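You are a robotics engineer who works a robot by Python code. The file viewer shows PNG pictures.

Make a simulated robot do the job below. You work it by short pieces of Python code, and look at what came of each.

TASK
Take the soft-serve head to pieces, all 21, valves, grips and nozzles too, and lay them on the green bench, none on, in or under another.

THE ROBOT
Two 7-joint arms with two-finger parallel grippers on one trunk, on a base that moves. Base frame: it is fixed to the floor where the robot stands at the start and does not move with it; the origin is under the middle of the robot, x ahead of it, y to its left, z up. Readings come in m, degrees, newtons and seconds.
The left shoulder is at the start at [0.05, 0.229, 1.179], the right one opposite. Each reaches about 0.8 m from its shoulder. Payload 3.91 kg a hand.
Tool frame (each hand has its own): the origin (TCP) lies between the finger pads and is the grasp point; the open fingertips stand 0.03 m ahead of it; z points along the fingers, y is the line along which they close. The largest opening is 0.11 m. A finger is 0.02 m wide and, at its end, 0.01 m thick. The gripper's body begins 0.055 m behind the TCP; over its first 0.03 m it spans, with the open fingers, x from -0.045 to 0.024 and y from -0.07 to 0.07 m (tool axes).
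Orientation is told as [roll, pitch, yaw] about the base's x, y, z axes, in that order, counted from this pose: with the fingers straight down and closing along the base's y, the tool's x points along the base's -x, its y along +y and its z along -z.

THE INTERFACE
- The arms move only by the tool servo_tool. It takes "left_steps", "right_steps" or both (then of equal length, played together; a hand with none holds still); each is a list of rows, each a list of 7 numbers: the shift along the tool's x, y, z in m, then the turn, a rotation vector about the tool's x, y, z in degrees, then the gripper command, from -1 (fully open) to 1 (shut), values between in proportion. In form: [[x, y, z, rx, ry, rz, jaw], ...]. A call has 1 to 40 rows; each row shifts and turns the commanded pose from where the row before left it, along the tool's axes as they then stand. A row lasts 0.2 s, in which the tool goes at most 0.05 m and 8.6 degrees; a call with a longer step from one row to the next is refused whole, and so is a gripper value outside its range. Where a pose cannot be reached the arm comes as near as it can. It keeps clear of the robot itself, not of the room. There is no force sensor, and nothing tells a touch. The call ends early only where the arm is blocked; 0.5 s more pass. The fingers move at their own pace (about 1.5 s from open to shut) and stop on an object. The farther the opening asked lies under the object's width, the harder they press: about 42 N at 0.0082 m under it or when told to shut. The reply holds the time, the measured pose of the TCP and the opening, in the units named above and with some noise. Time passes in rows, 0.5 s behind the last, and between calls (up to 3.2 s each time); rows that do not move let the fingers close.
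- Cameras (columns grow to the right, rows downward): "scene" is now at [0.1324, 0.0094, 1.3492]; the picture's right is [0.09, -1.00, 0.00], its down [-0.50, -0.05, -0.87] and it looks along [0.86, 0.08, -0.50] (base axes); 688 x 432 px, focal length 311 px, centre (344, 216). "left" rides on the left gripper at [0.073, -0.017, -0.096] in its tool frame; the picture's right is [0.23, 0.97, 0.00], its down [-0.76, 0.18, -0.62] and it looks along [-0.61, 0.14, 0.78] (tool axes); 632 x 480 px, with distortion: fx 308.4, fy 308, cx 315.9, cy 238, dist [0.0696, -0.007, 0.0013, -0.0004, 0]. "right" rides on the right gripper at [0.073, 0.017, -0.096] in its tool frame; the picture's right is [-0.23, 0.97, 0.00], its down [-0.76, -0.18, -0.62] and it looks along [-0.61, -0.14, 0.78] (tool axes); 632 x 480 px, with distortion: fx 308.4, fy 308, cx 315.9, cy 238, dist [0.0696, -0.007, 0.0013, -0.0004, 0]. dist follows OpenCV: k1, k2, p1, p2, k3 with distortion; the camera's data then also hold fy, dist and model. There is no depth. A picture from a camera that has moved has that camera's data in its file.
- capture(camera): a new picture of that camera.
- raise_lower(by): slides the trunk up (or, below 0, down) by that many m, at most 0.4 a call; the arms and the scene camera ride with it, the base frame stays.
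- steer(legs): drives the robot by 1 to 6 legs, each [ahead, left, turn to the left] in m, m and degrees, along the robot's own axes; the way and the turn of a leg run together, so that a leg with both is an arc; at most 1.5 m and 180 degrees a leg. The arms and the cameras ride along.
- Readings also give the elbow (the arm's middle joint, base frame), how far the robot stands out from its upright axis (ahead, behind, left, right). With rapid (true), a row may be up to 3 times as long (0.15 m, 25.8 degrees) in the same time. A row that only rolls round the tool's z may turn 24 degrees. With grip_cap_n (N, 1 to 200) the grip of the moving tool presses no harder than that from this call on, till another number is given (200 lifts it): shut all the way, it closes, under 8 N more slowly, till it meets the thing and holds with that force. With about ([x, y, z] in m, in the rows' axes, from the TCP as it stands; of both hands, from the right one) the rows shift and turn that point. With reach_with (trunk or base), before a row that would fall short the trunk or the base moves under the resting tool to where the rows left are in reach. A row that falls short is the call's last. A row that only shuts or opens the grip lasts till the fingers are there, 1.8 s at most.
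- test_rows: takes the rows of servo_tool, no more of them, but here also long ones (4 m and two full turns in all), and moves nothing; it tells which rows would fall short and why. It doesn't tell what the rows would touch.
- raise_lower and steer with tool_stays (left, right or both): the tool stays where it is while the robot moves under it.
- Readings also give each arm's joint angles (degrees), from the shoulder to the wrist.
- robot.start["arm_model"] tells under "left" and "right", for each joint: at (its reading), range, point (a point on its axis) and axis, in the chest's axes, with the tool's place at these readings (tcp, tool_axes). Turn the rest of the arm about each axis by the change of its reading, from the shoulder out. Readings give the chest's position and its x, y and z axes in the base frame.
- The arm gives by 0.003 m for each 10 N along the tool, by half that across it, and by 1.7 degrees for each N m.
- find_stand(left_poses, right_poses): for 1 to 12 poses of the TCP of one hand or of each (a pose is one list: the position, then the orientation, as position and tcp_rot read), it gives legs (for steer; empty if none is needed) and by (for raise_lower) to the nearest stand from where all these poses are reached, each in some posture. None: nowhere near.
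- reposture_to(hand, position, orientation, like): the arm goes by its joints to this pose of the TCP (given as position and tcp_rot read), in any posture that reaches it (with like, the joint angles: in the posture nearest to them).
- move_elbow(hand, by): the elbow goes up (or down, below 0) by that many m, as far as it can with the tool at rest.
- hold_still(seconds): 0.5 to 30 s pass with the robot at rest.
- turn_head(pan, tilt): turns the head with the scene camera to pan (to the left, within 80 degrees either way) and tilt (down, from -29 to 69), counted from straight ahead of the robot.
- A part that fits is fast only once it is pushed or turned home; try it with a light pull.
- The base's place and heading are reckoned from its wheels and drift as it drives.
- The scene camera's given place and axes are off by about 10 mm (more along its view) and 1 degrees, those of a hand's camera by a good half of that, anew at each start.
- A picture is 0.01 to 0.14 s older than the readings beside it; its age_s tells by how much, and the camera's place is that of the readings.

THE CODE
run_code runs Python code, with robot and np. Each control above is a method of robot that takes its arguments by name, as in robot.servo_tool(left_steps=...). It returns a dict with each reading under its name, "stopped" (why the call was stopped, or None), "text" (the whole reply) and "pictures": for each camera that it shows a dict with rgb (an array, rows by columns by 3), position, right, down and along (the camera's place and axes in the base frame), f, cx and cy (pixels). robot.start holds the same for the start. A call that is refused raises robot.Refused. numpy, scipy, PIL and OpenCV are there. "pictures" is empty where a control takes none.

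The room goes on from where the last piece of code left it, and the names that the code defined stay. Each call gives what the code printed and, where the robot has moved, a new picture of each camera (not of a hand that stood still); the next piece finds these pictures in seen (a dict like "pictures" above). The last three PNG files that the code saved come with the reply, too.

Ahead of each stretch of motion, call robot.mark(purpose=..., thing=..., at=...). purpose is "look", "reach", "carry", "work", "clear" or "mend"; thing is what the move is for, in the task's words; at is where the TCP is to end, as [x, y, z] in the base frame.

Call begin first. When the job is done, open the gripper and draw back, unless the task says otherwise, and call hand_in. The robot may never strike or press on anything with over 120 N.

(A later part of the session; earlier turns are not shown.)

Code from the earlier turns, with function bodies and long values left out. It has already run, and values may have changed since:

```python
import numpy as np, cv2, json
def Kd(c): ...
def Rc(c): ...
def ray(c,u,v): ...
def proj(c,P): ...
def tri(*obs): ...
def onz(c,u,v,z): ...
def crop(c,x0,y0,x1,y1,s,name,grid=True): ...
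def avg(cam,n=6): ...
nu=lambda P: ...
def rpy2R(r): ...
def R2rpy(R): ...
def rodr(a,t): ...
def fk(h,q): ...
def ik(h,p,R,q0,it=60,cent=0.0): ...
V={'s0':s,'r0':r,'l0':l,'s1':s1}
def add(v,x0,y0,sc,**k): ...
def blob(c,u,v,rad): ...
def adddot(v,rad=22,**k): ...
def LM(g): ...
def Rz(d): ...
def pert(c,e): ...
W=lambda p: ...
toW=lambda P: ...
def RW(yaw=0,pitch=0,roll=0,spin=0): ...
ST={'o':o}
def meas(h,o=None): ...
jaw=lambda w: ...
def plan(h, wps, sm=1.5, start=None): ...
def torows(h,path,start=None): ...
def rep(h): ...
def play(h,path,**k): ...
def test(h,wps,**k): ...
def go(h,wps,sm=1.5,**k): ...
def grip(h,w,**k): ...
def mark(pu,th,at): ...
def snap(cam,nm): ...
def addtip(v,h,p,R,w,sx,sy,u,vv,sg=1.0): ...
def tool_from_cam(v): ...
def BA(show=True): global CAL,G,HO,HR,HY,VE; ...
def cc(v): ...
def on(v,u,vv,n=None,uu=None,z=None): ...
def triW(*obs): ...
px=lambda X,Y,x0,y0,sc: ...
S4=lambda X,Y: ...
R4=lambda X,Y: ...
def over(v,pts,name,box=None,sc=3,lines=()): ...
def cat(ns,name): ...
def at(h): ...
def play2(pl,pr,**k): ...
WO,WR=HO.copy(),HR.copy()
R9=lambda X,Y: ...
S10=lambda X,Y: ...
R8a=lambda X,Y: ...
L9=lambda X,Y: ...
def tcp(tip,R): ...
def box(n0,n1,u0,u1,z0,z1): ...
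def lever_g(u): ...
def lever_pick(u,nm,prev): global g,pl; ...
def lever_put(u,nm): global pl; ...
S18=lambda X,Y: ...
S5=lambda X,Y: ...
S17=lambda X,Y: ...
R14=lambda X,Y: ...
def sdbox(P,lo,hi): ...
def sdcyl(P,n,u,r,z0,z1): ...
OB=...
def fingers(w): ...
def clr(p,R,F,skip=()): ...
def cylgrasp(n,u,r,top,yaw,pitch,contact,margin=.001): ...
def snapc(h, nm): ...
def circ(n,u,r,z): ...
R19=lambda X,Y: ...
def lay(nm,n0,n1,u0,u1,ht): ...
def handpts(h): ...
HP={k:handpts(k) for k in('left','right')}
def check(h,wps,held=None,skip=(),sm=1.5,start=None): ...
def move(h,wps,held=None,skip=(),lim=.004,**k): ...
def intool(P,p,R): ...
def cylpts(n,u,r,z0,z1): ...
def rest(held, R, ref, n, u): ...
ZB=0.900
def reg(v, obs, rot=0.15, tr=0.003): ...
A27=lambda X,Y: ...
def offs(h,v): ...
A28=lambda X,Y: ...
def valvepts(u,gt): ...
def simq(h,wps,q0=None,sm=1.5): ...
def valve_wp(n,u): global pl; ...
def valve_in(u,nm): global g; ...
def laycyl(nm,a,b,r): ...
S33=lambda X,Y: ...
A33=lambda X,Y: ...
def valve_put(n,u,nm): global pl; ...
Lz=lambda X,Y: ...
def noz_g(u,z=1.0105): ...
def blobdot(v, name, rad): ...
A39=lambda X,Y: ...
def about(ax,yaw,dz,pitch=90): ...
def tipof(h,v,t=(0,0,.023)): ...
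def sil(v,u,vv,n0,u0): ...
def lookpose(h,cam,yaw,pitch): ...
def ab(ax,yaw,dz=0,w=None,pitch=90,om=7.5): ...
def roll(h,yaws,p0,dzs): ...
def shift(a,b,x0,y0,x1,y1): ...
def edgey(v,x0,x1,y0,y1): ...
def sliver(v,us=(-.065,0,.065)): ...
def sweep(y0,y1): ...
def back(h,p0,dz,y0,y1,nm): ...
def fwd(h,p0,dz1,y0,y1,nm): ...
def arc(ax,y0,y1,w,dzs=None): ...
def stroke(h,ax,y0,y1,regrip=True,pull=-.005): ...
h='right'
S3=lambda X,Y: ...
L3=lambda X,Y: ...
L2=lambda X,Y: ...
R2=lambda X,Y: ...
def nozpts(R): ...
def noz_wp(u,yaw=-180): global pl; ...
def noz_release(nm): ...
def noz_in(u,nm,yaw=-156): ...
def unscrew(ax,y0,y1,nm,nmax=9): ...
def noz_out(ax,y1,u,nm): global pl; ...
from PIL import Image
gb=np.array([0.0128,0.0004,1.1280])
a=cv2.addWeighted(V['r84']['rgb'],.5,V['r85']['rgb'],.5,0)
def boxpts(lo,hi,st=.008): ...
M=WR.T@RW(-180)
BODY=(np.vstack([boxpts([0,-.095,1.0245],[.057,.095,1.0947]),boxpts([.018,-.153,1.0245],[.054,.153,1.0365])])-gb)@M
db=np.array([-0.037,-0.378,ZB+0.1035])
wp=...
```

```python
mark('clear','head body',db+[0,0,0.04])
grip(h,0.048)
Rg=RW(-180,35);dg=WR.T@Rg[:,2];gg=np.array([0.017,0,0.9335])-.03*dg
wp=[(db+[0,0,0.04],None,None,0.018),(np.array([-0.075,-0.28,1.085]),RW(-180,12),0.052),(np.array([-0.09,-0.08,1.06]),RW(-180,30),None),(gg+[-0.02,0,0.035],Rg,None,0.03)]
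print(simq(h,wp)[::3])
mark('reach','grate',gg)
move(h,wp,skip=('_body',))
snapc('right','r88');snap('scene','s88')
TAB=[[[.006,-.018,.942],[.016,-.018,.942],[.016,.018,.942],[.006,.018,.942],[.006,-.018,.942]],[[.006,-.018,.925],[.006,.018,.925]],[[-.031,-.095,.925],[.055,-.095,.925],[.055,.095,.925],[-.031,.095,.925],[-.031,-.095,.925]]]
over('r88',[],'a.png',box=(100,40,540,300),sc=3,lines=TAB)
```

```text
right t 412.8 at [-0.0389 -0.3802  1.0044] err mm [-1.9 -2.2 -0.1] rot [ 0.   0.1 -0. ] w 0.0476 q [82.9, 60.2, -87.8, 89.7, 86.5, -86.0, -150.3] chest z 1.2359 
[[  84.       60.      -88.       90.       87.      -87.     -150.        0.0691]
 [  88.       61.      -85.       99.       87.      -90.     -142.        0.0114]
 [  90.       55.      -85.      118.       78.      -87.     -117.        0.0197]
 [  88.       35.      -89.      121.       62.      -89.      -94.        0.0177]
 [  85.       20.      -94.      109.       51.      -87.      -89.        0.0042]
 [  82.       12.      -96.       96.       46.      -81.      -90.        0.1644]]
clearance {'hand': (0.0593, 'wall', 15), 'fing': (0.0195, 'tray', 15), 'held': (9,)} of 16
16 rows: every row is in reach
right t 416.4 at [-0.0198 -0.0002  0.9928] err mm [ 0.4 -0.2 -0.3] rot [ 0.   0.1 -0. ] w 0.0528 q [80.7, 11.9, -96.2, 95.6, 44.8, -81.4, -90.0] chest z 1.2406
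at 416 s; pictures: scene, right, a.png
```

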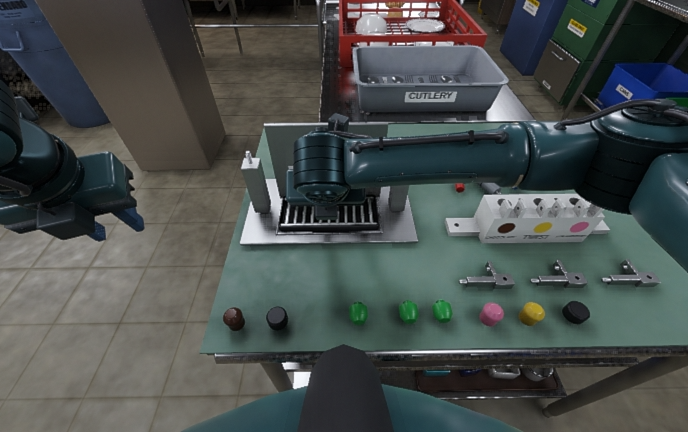

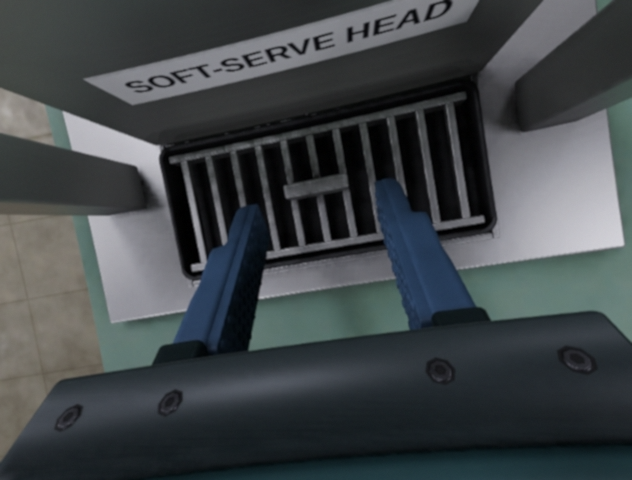

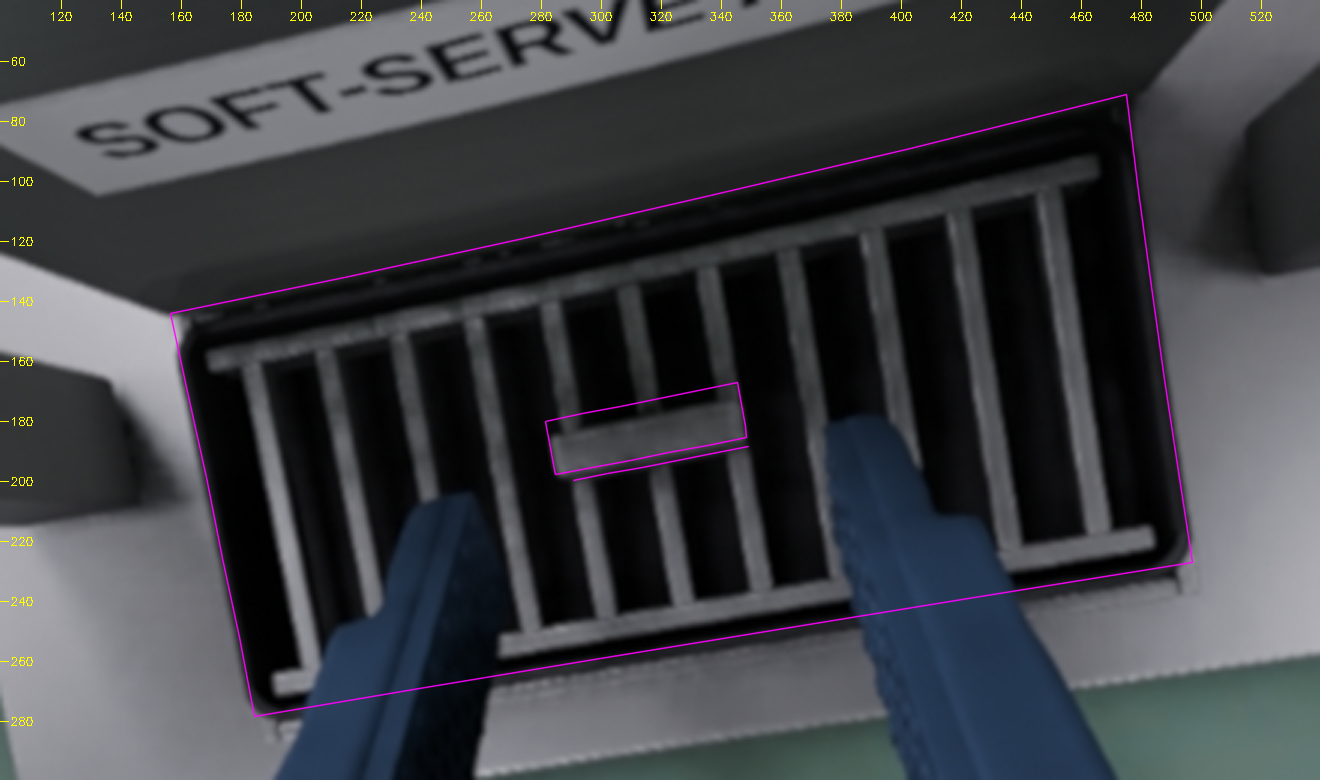

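```python
P8=lambda X,Y:px(X,Y,100,40,3);P6=lambda X,Y:px(X,Y,265,180,9)
print('tab BL',triW(('r88',*P8(551,437)),('s86',*P6(487,199))))
print('tab BR',triW(('r88',*P8(741,400)),('s86',*P6(660,196))))
print('tab FL',triW(('r88',*P8(558,476)),('s86',*P6(486,228))))
print('tab FR',triW(('r88',*P8(747,438)),('s86',*P6(660,226))))
print('gr BL',triW(('r88',*P8(208,362)),('s86',*P6(177,156))))
print('gr BR',triW(('r88',*P8(1098,166)),('s86',*P6(978,145))))
print('gr FL',triW(('r88',*P8(273,686)),('s86',*P6(138,388))))
print('gr FR',triW(('r88',*P8(1153,537)),('s86',*P6(1005,377))))
a=V['r88']['rgb'].astype(float);a=(255*np.clip(a/120,0,1)**.55).astype(np.uint8)
crop(a,140,50,520,300,3.5,'a.png')
```

```text
tab BL (array([0.0127, 0.0177, 0.9441]), [array([-1.4,  0.1]), array([0.4, 0.1])])
tab BR (array([ 0.0124, -0.018 ,  0.9448]), [array([-0.2,  0. ]), array([ 0.1, -0. ])])
tab FL (array([0.0056, 0.0179, 0.9427]), [array([-1.1,  0.1]), array([0.3, 0.1])])
tab FR (array([ 0.0058, -0.018 ,  0.9425]), [array([-0.2,  0. ]), array([ 0.1, -0. ])])
gr BL (array([0.0435, 0.0888, 0.9275]), [array([-1.6, -0.4]), array([0.4, 0.3])])
gr BR (array([ 0.0429, -0.088 ,  0.9283]), [array([ 0.8, -0.5]), array([-0.2,  0.1])])
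gr FL (array([-0.0249,  0.089 ,  0.9279]), [array([-1.6, -0.1]), array([0.4, 0.2])])
gr FR (array([-0.025 , -0.0883,  0.9279]), [array([ 0.5, -0.2]), array([-0.1,  0.1])])
at 416 s; pictures: a.png
```

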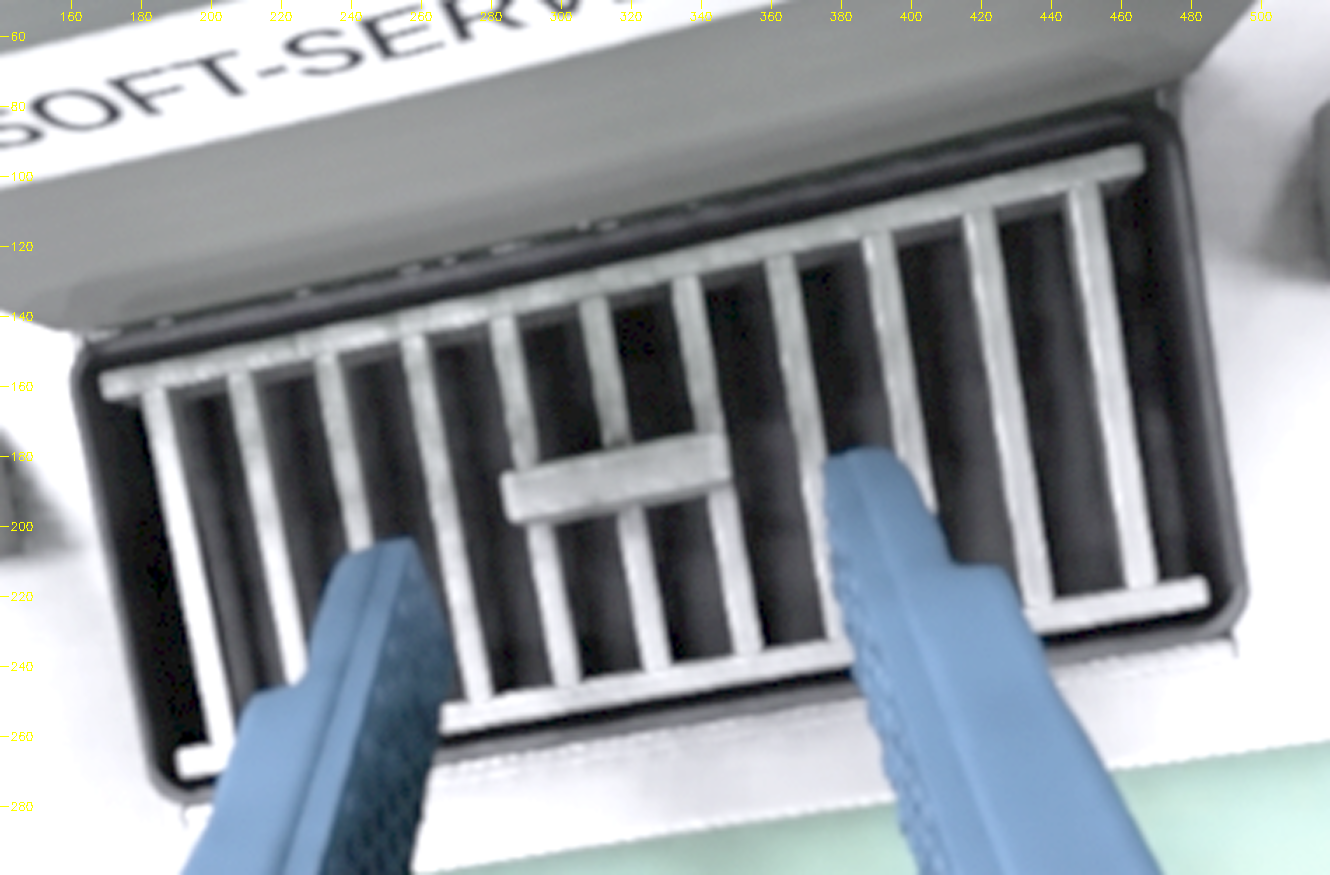

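```python
gg=np.array([0.0150,0,0.9358])-.03*dg
mark('reach','grate',gg)
move(h,[(gg+[-0.003,0,0.012],Rg,None,0.016),(gg,Rg,0.048,0.008)],skip=('tray',))
grip(h,0)
snapc('right','r89')
dgr=np.array([-0.045,-0.675,0.94])
mark('carry','grate',dgr)
go(h,[(gg+[0,0,0.018],None,None,0.007),(gg+[-0.015,0,0.04],None,None,0.014)])
snapc('right','r90');snap('scene','s90');snapc('left','l90')
crop(cc('s90'),230,140,430,260,6,'a.png');Image.fromarray(V['l90']['rgb']).resize((1264,960),Image.BICUBIC).save('b.png')
```

```text
clearance {'hand': (0.0341, 'wall', 4), 'fing': (0.0224, 'plate', 4), 'held': (9,)} of 5
5 rows: every row is in reach
right t 417.6 at [-0.0025  0.      0.9613] err mm [-0.2  0.   0.9] rot [-0.   0.1  0.1] w 0.0476 q [77.8, 10.5, -97.9, 89.4, 42.4, -76.4, -91.7] chest z 1.2405 
right t 418.4 at [-0.0024 -0.0002  0.9613] err mm [-0.2 -0.2  0.9] rot [0.1 0.1 0.1] w 0.0354 q [77.8, 10.6, -97.9, 89.4, 42.4, -76.4, -91.6] chest z 1.2405 
right t 419.9 at [-0.0186 -0.0012  0.9989] err mm [-1.4 -1.2 -1.5] rot [0.1 0.1 0.1] w 0.0354 q [81.2, 12.0, -95.3, 95.3, 45.6, -81.6, -91.0] chest z 1.2405
at 420 s; pictures: scene, right, a.png, b.png
```

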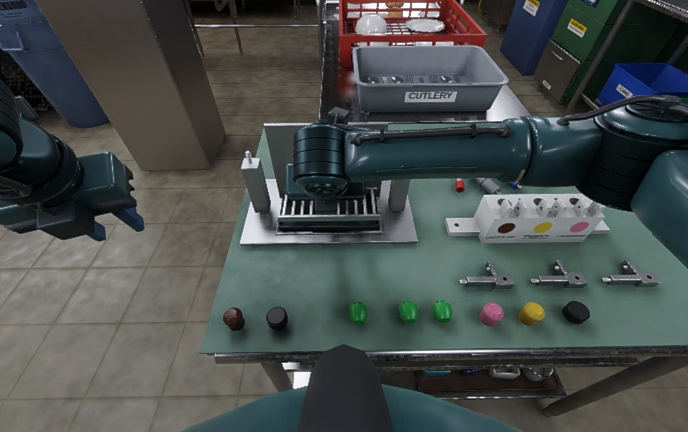

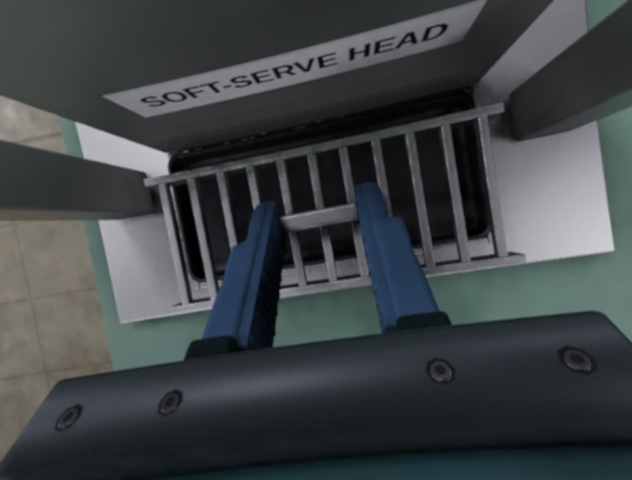

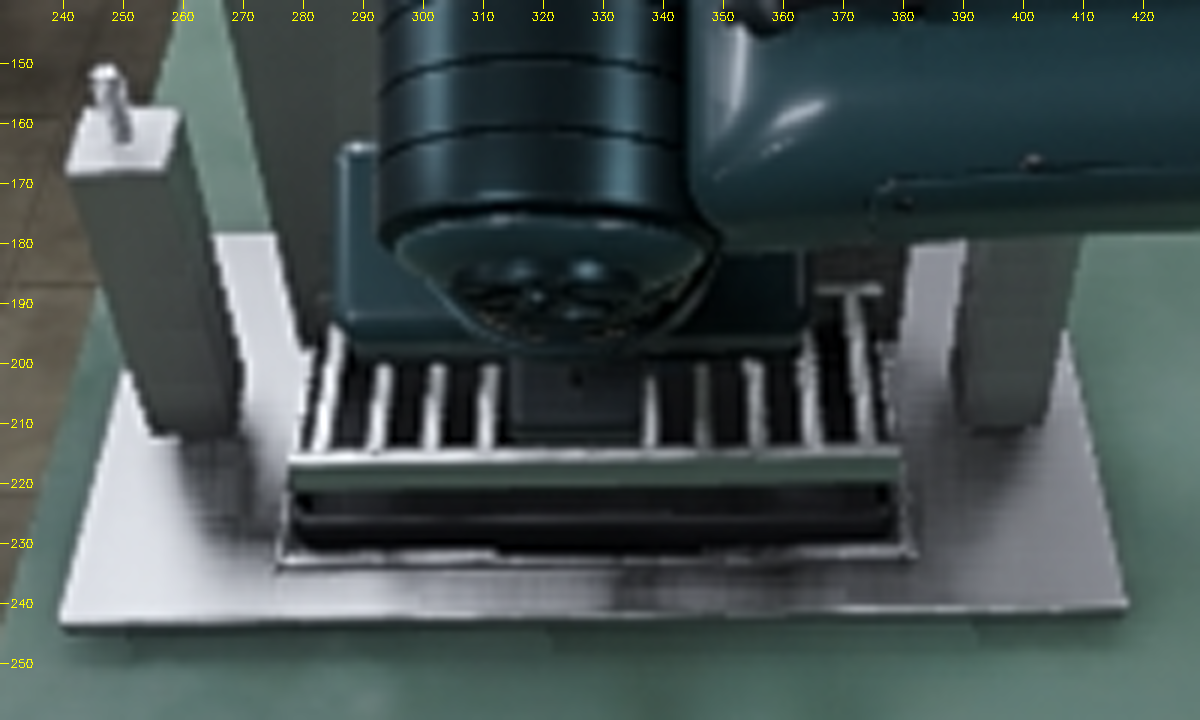

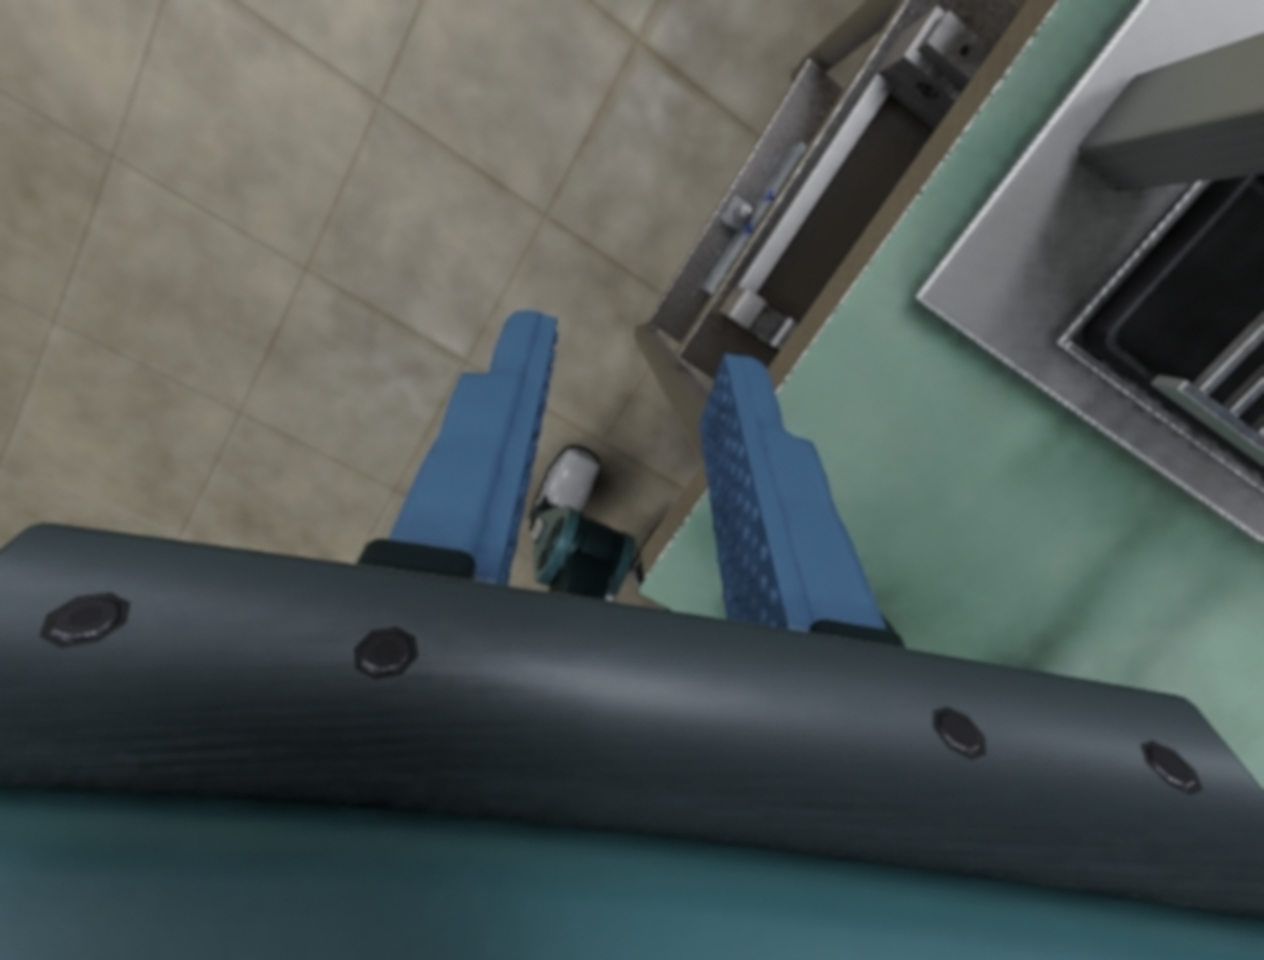

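```python
P9=lambda X,Y:px(X,Y,230,140,6)
pm=toW(meas(h)[0]);print(pm)
print(on('s90',*P9(600,462),n=-0.027-0.0155),on('s90',*P9(600,490),n=-0.027-0.0155))
GR=intool(boxpts([-.027,-.089,.912],[.045,.089,.928]),gg,Rg)
OB['tray']=lambda P:sdbox(P,[-.033,-.097,.9],[.055,.097,.928])
dgr=np.array([-0.052,-0.675,gg[2]-0.012])
wp=[(np.array([-0.06,-0.03,1.04]),None,None,0.025),(np.array([-0.075,-0.2,1.085]),None,None),(np.array([-0.06,-0.58,1.08]),None,None),(dgr+[0,0.005,0.07],None,None,0.035),(dgr+[0,0,0.025],None,None,0.02)]
print(simq(h,wp)[::2]);check(h,wp,GR);print(test(h,wp)['text'][:300])
```

```text
[-0.0186 -0.0012  0.9989]
[-0.0425 -0.0033  0.9669] [-0.0425 -0.0028  0.9547]
[[  82.       13.      -95.       97.       46.      -83.      -90.        0.0944]
 [  84.       18.      -93.      108.       48.      -88.      -88.        0.0027]
 [  86.       31.      -92.      119.       51.      -88.      -90.        0.0176]
 [  89.       48.      -90.      127.       54.      -84.      -98.        0.0213]
 [  89.       64.      -89.      129.       57.      -76.     -111.        0.0182]
 [  89.       78.      -89.      126.       62.      -67.     -126.        0.0222]
 [  89.       87.      -89.      118.       70.      -60.     -144.        0.0257]
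 [  89.       92.      -90.      106.       80.      -56.     -162.        0.0243]
 [   8.       98.      -18.       95.       91.      -45.     -172.       20.7211]
 [  -9.       91.       -0.       83.       82.      -44.     -172.       71.3852]
 [ -18.       91.        2.       76.       81.      -36.     -172.      109.0176]
 [ -24.       91.        4.       75.       81.      -32.     -172.      119.6021]]
clearance {'hand': (0.0684, 'wall', 0), 'fing': (0.0476, 'tray', 0), 'held': (0.0197, 'postR', 1)} of 23
23 rows: right hand would fall short: row 17, 18, 19, 20 (row 17: joint 7 at its end (1 is at the shoulder); short by 0.035 m and 0.0 degrees; another posture of the arm reaches the last pose; with reach_with the robot looks for a place from which the rows are in reach)
right hand would fall short: row 17, 18, 19, 20 (row 17: joint 7 at its end (1 is at the shoulder); short by 0.035 m and 0.0 degrees; another posture of the arm reaches the last pose; with reach_with the robot looks for a place from which the rows are in reach)
at 420 s; pictures: scene
```

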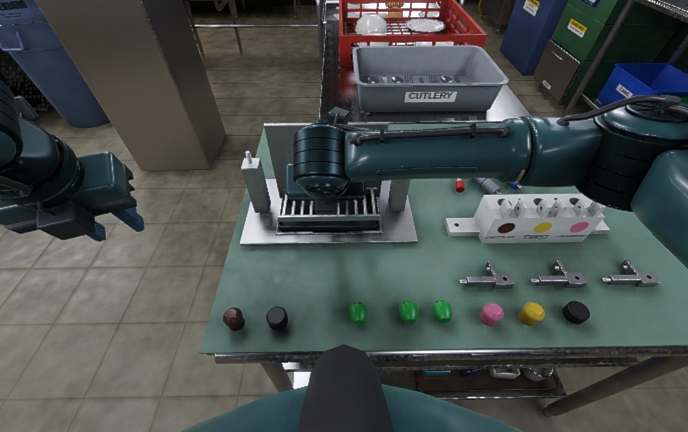

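```python
dz=pm[2]-0.9613;dn=pm[0]+0.0024
over('l90',[],'a.png',box=(510,140,632,250),sc=9,lines=[[[-.027+dn,.088,.928+dz],[-.027+dn,.088,.914+dz],[-.027+dn,0,.914+dz]],[[-.027+dn,.088,.928+dz],[-.027+dn,0,.928+dz]]])
dgr=np.array([-0.115,-0.628,gg[2]-0.014])
R2=RW(-270,35)
wp=[(np.array([-0.06,-0.03,1.04]),None,None,0.025),(np.array([-0.085,-0.2,1.085]),RW(-190,35),None),(np.array([-0.11,-0.56,1.07]),RW(-255,35),None),(dgr+[0,0.005,0.07],R2,None,0.035),(dgr+[0,0,0.025],R2,None,0.02)]
print(simq(h,wp)[::2]);check(h,wp,GR);print(test(h,wp)['text'][:300])
```

```text
[[ 82.      13.     -95.      97.      46.     -83.     -90.       0.0924]
 [ 84.      18.     -93.     108.      48.     -88.     -88.       0.0026]
 [ 86.      29.     -92.     119.      50.     -91.     -86.       0.0118]
 [ 88.      44.     -90.     127.      53.     -91.     -88.       0.0145]
 [ 89.      57.     -89.     131.      55.     -92.     -87.       0.0097]
 [ 88.      67.     -89.     130.      54.     -94.     -85.       0.0075]
 [ 88.      76.     -90.     125.      54.     -94.     -83.       0.0094]
 [ 88.      81.     -90.     116.      54.     -93.     -82.       0.0123]
 [ 86.      83.     -91.     104.      54.     -92.     -80.       0.0114]
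 [ 82.      80.     -93.      92.      54.     -87.     -75.       0.0096]
 [ 78.      79.     -96.      89.      53.     -82.     -72.       0.0017]]
clearance {'hand': (0.0683, 'wall', 0), 'fing': (0.0476, 'tray', 0), 'held': (0.0197, 'postR', 1)} of 22
22 rows: every row is in reach
every row is in reach
at 420 s; pictures: scene, a.png
```

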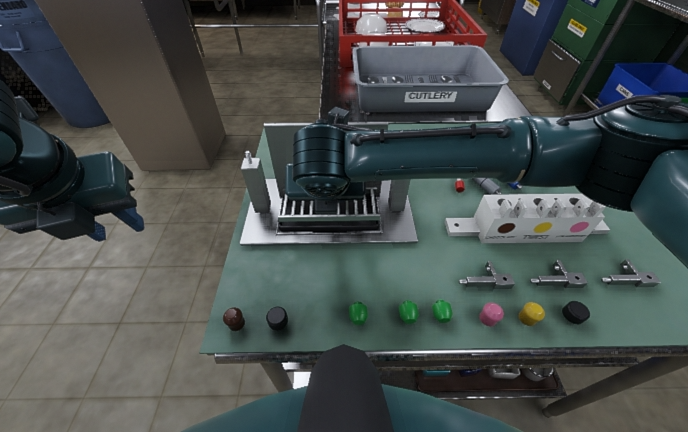

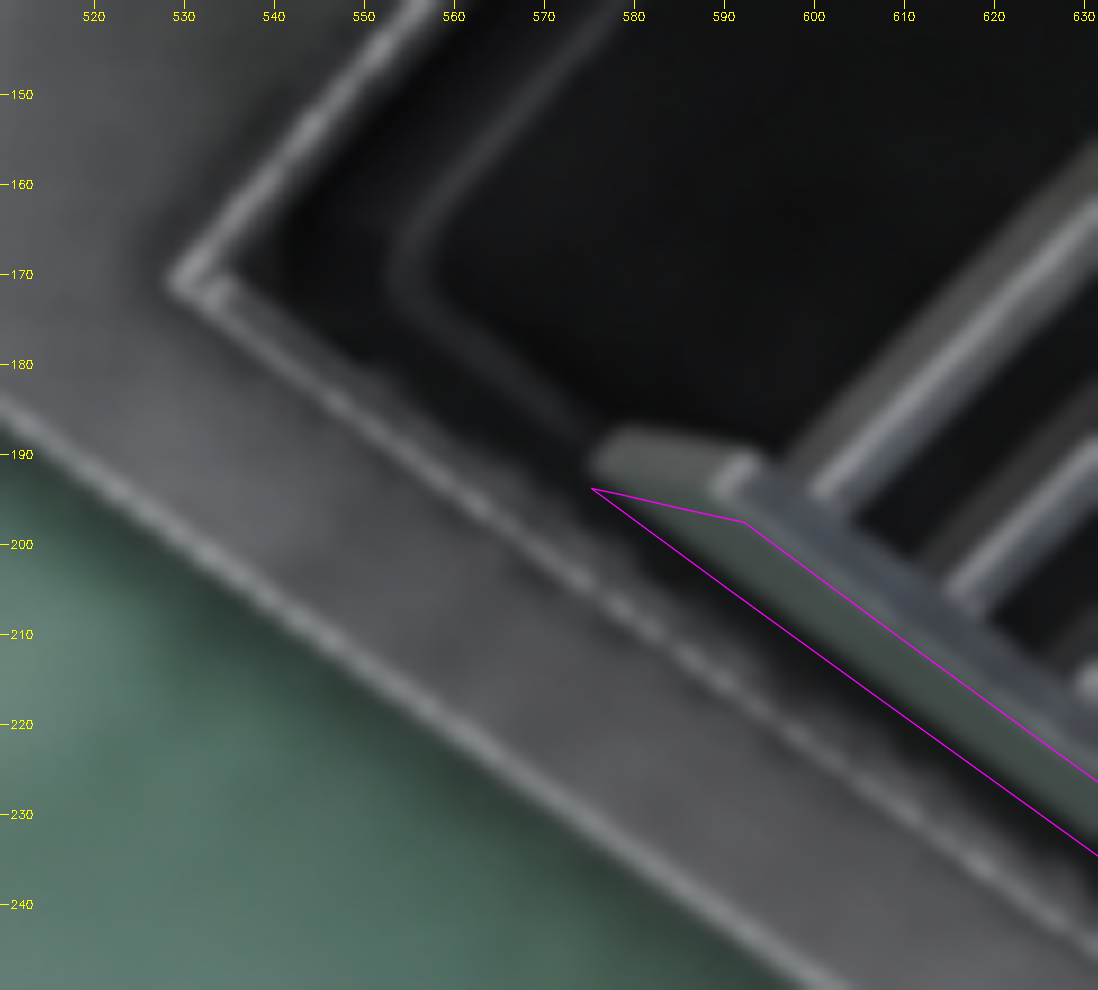

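```python
dgr[2]=gg[2]-0.0155
wp[-1]=(dgr+[0,0,0.02],R2,None,0.02)
mark('carry','grate',dgr)
go(h,wp)
snapc('right','r91');snap('scene','s91');snapc('left','l91')
a=V['s91']['rgb'].astype(float);a=(255*np.clip(a/160,0,1)**.6).astype(np.uint8)
crop(a,260,170,400,250,9,'a.png')
a=V['l91']['rgb'].astype(float);a=(255*np.clip(a/120,0,1)**.55).astype(np.uint8)
crop(a,500,60,632,260,5,'b.png')
```

```text
right t 424.8 at [-0.1154 -0.6286  0.9632] err mm [-0.4 -0.6 -1.7] rot [-0.1 -0.1 -0.1] w 0.0354 q [77.7, 78.3, -97.2, 88.0, 53.0, -80.0, -70.4] chest z 1.2394
at 425 s; pictures: scene, right, a.png, b.png
```

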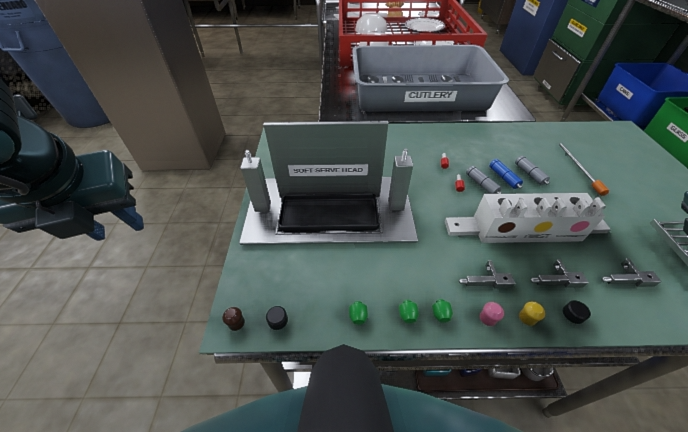

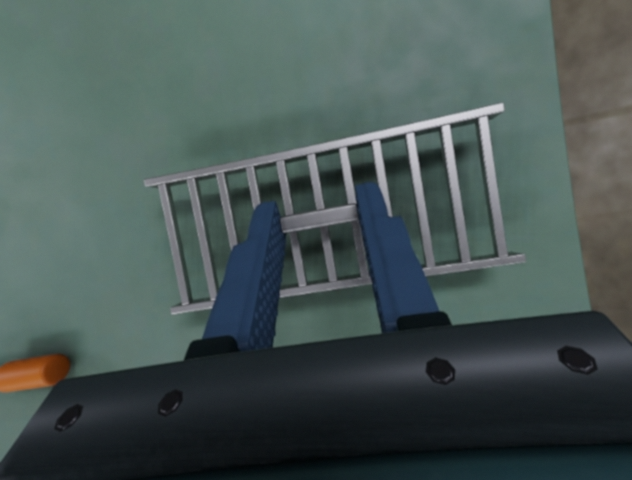

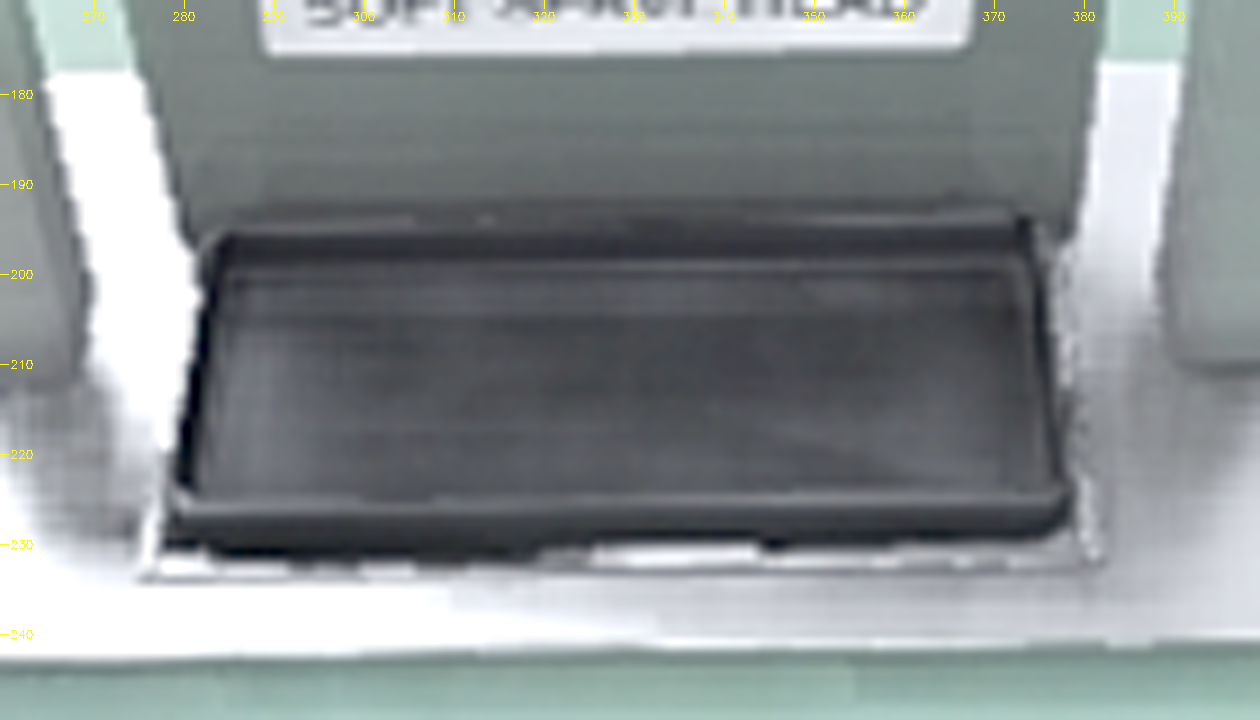

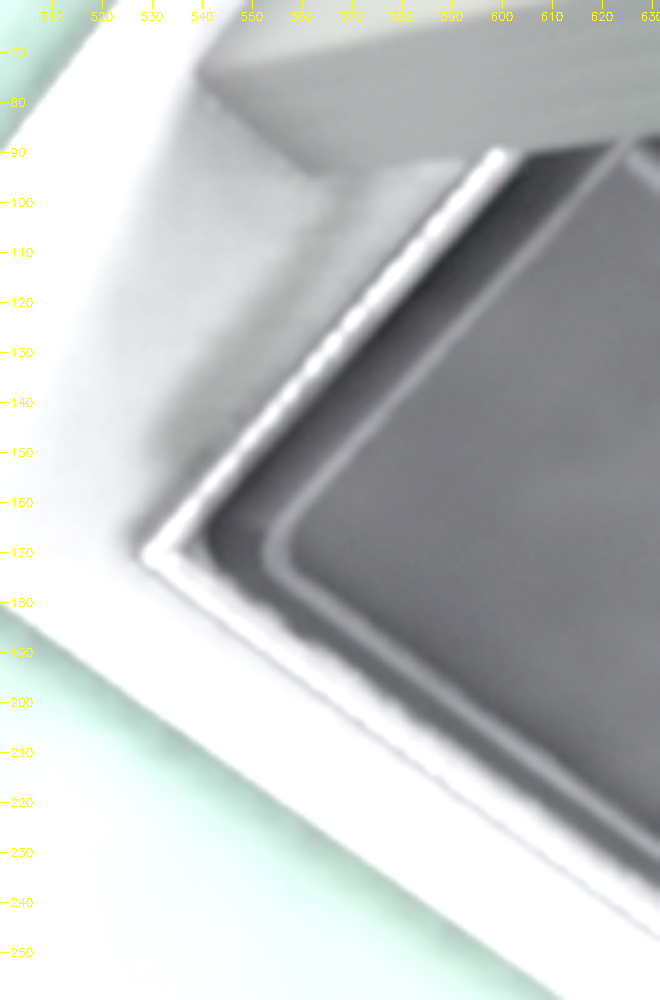

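```python
go(h,[(dgr,R2,None,0.006)])
snapc('right','r92')
a=cv2.addWeighted(V['r91']['rgb'],.5,V['r92']['rgb'],.5,0);Image.fromarray(a[60:340,100:560]).resize((1150,700)).save('a.png')
print(ST['o']['left_joint angles'],at('left'))
P1=lambda X,Y:px(X,Y,260,170,9);P2=lambda X,Y:px(X,Y,500,60,5)
print('rim FL',triW(('s91',*P1(183,497)),('l91',*P2(277,555))))
print('kerb FL',triW(('s91',*P1(143,572)),('l91',*P2(150,553))))
for z in(0.922,0.924,0.926,0.928):print(z,on('s91',*P1(630,500),z=z),on('l91',*P2(560,778),z=z),on('s91',*P1(630,215),z=z))
```

```text
right t 426.1 at [-0.1163 -0.6281  0.9453] err mm [-1.3 -0.1  0.4] rot [-0.1 -0.1 -0.1] w 0.0354 q [75.5, 77.0, -97.8, 86.5, 52.6, -77.6, -68.9] chest z 1.2395 
[124.7, 69.4, -125.5, 132.4, -103.1, 77.3, 82.5] [-0.14  0.27  1.07]
rim FL (array([-0.0277,  0.0916,  0.9248]), [array([-0.5,  1.3]), array([ 3.9, -1.2])])
kerb FL (array([-0.0353,  0.1009,  0.9111]), [array([-0.4,  0.8]), array([ 2.3, -0.7])])
0.922 [-0.0249 -0.0015  0.922 ] [-0.0308  0.018   0.922 ] [ 0.0609 -0.0002  0.922 ]
0.924 [-0.0266 -0.0016  0.924 ] [-0.0314  0.0202  0.924 ] [ 0.0588 -0.0004  0.924 ]
0.926 [-0.0283 -0.0017  0.926 ] [-0.0321  0.0224  0.926 ] [ 0.0567 -0.0005  0.926 ]
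0.928 [-0.03   -0.0018  0.928 ] [-0.0327  0.0245  0.928 ] [ 0.0546 -0.0006  0.928 ]
at 426 s; pictures: scene, right, a.png
```

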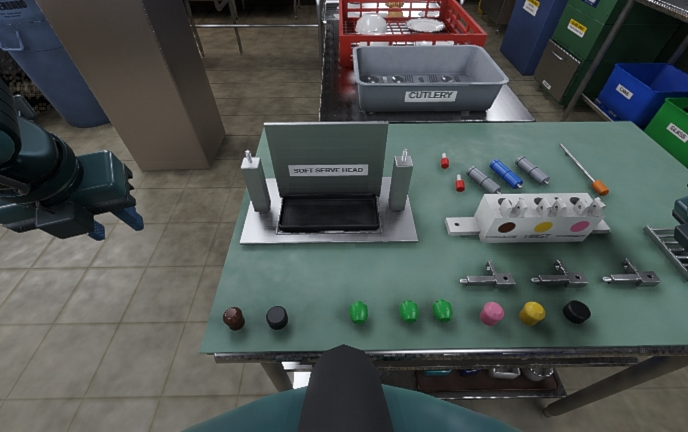

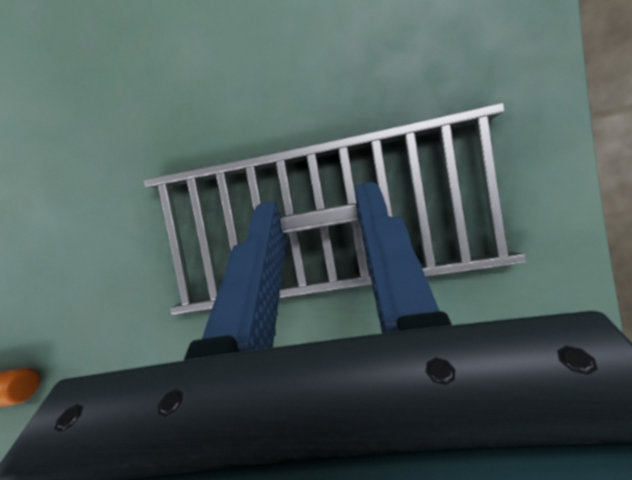

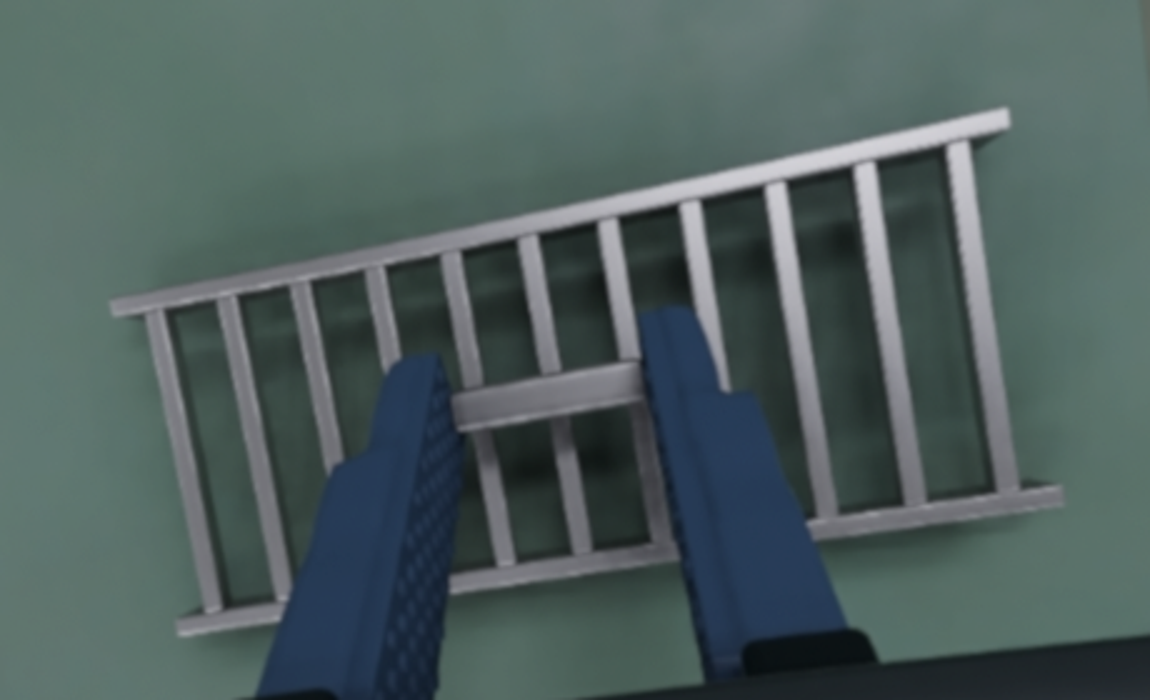

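```python
OB['_grate']=lambda P:np.minimum(sdbox(P,[-0.206,-.677,.89],[-0.026,-.602,.913]),sdbox(P,[-.135,-.644,.89],[-.097,-.634,.929]))
gt=np.array([-0.0295,0,0.9185+0.03])
for yw in(270,90):
    wl=[(np.array([-0.09,0.15,1.06]),RW((200+yw)/2,8),0.024),(gt+[-0.004,0.01,0.05],RW(yw,0),None),(gt+[0,0,0.028],RW(yw,0),None,0.015)]
    print(yw);print(simq('left',wl)[::3]);check('left',wl+[(gt,None,None)],skip=('tray',))
wr=[(dgr+[0,0.008,0.035],None,None,0.018),(np.array([-0.16,-0.58,1.09]),RW(-262,30),None)]
print(simq(h,wr));check(h,wr,skip=('_grate',))
```

```text
270
[[ 123.       67.     -125.      132.     -103.       77.       87.        0.0011]
 [ 117.       47.     -120.      119.      -90.       76.      112.        0.0143]
 [ 110.       31.     -116.      104.      -81.       75.      132.        0.0082]
 [ 102.       15.     -114.       85.      -77.       71.      151.        0.0071]
 [  97.       10.     -115.       78.      -77.       69.      154.        0.041 ]]
clearance {'hand': (0.0185, 'wall', 13), 'fing': (0.0105, 'plate', 13), 'held': (9,)} of 14
90
[[ 124.       68.     -126.      132.     -103.       76.       81.        0.1731]
 [ 121.       59.     -123.      126.      -95.       70.       62.        0.0044]
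 [ 117.       49.     -120.      117.      -86.       67.       39.        0.0044]
 [ 111.       37.     -117.      107.      -80.       66.       17.        0.005 ]
 [ 104.       24.     -115.       95.      -78.       68.       -5.        0.0051]
 [  99.       12.     -113.       81.      -78.       71.      -25.        0.0038]]
clearance {'hand': (0.0185, 'wall', 18), 'fing': (0.0105, 'plate', 18), 'held': (9,)} of 19
[[ 76.      77.     -98.      87.      53.     -78.     -69.       0.0345]
 [ 77.      78.     -97.      89.      53.     -81.     -70.       0.0011]
 [ 79.      80.     -96.      92.      54.     -84.     -71.       0.0028]
 [ 82.      84.     -94.      98.      55.     -87.     -74.       0.0125]
 [ 86.      88.     -91.     104.      57.     -92.     -78.       0.0181]
 [ 89.      90.     -88.     108.      60.     -96.     -81.       0.012 ]
 [ 90.      91.     -87.     110.      61.     -97.     -82.       0.001 ]]
clearance {'hand': (0.0551, '_lev0', 0), 'fing': (0.0754, '_lev0', 0), 'held': (9,)} of 7
at 426 s; pictures: none, as the robot has not moved
```

```python
mark('clear','grate',wr[-1][0])
grip(h,0.052)
go(h,wr)
h='left'
wl=[(np.array([-0.09,0.15,1.06]),RW(235,8),0.024),(gt+[-0.004,0.01,0.05],RW(270,0),None),(gt+[0,0,0.026],RW(270,0),None,0.015)]
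mark('reach','drip tray',gt)
move(h,wl)
snapc('left','l93');snap('scene','s93');snapc('right','r93')
c=dict(V['l93']);a=c['rgb'].astype(float);c['rgb']=(255*np.clip(a/130,0,1)**.55).astype(np.uint8);V['l93b']=c
over('l93b',[],'a.png',box=(150,0,630,340),sc=2.8,lines=[[[-.0295,-.093,.926],[-.0295,.093,.926]],[[-.0353,-.1,.911],[-.0353,.1,.911]]])
```

```text
right t 427.1 at [-0.1165 -0.6288  0.9437] err mm [-1.5 -0.8 -1.2] rot [-0.1  0.  -0. ] w 0.0524 q [75.3, 76.9, -97.9, 86.4, 52.5, -77.4, -68.8] chest z 1.2394 
right t 428.9 at [-0.1629 -0.5815  1.0893] err mm [-2.9 -1.5 -0.7] rot [-0.1  0.1 -0.3] w 0.0524 q [86.9, 91.5, -84.1, 109.6, 61.2, -97.4, -82.2] chest z 1.2394 
clearance {'hand': (0.0185, 'wall', 12), 'fing': (0.0165, 'tray', 12), 'held': (9,)} of 13
13 rows: every row is in reach
left t 431.8 at [-0.0299  0.0008  0.9758] err mm [-0.4  0.8  1.3] rot [-0.   0.3  0.1] w 0.0241 q [96.6, 10.5, -113.6, 77.4, -77.8, 70.0, 153.3] chest z 1.2394
at 432 s; pictures: scene, right, left, a.png
```

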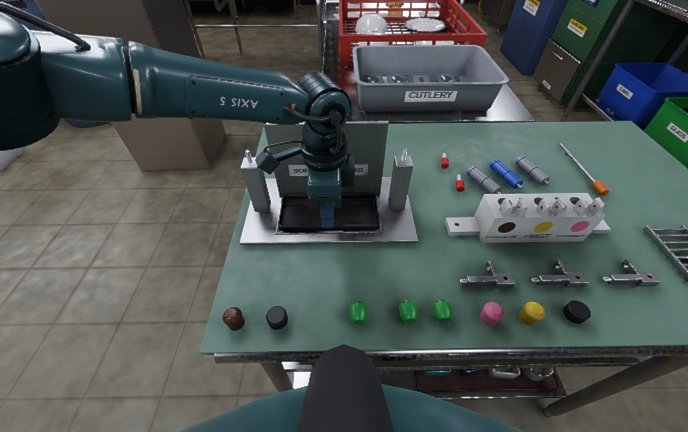

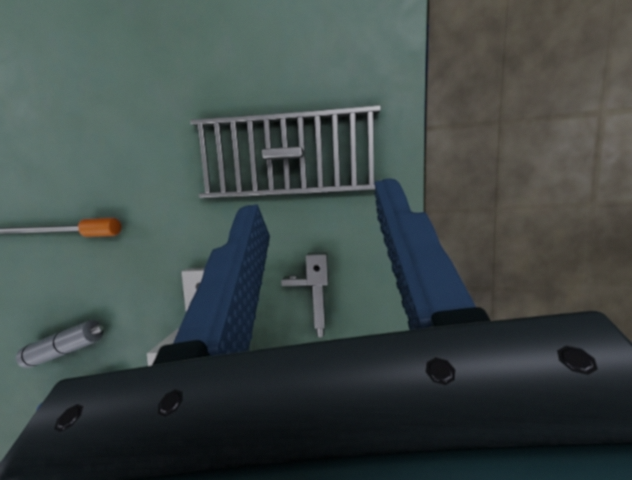

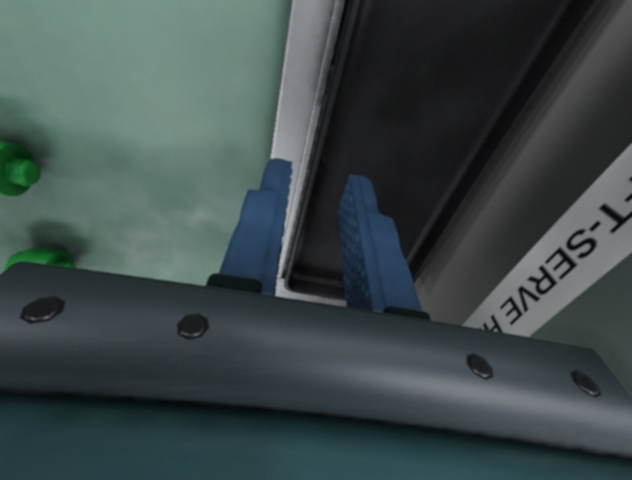

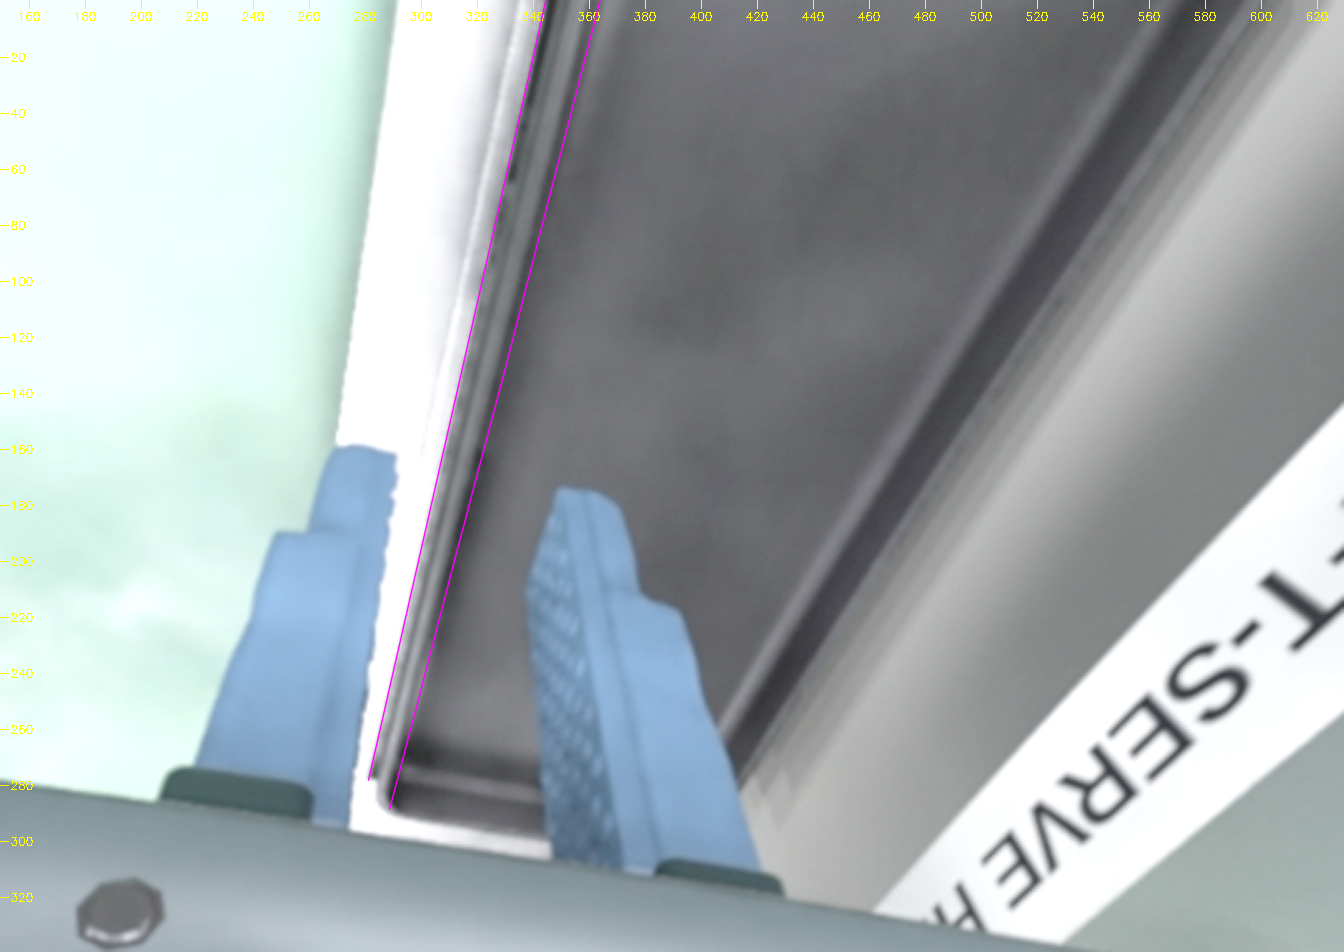

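```python
def nz(*obs):
    A=[];b=[]
    for v,pts in obs:
        p=np.mean([on(v,*q,z=.9) for q in pts],0);q_=np.mean([on(v,*q,z=.95) for q in pts],0);d=(q_-p)[[0,2]];d/=np.linalg.norm(d);nrm=np.array([-d[1],d[0]]);A.append(nrm);b.append(nrm@p[[0,2]])
    return np.linalg.lstsq(np.array(A),np.array(b),rcond=None)[0]
P3=lambda X,Y:px(X,Y,150,0,2.8)
print('front rim',nz(('l93',[P3(515,280),P3(463,460)]),('s91',[P1(630,500)])),nz(('l93',[P3(515,280),P3(463,460)]),('s91',[P1(630,500)]),('l91',[P2(560,778)])))
print('floor edge back',nz(('l93',[P3(1000,265),P3(860,490)]),('s91',[P1(630,262)])))
print('back rim',nz(('l93',[P3(1100,235),P3(920,490)]),('s91',[P1(630,215)])))
print('kerb',nz(('l93',[P3(490,120),P3(470,260)]),('s91',[P1(630,565)])))
crop(V['l93b'],280,40,400,180,7,'a.png')
```

```text
front rim [-0.0324  0.9308] [-0.0329  0.931 ]
floor edge back [0.0354 0.9321]
back rim [0.0376 0.9442]
kerb [-0.0391  0.9181]
at 432 s; pictures: a.png
```

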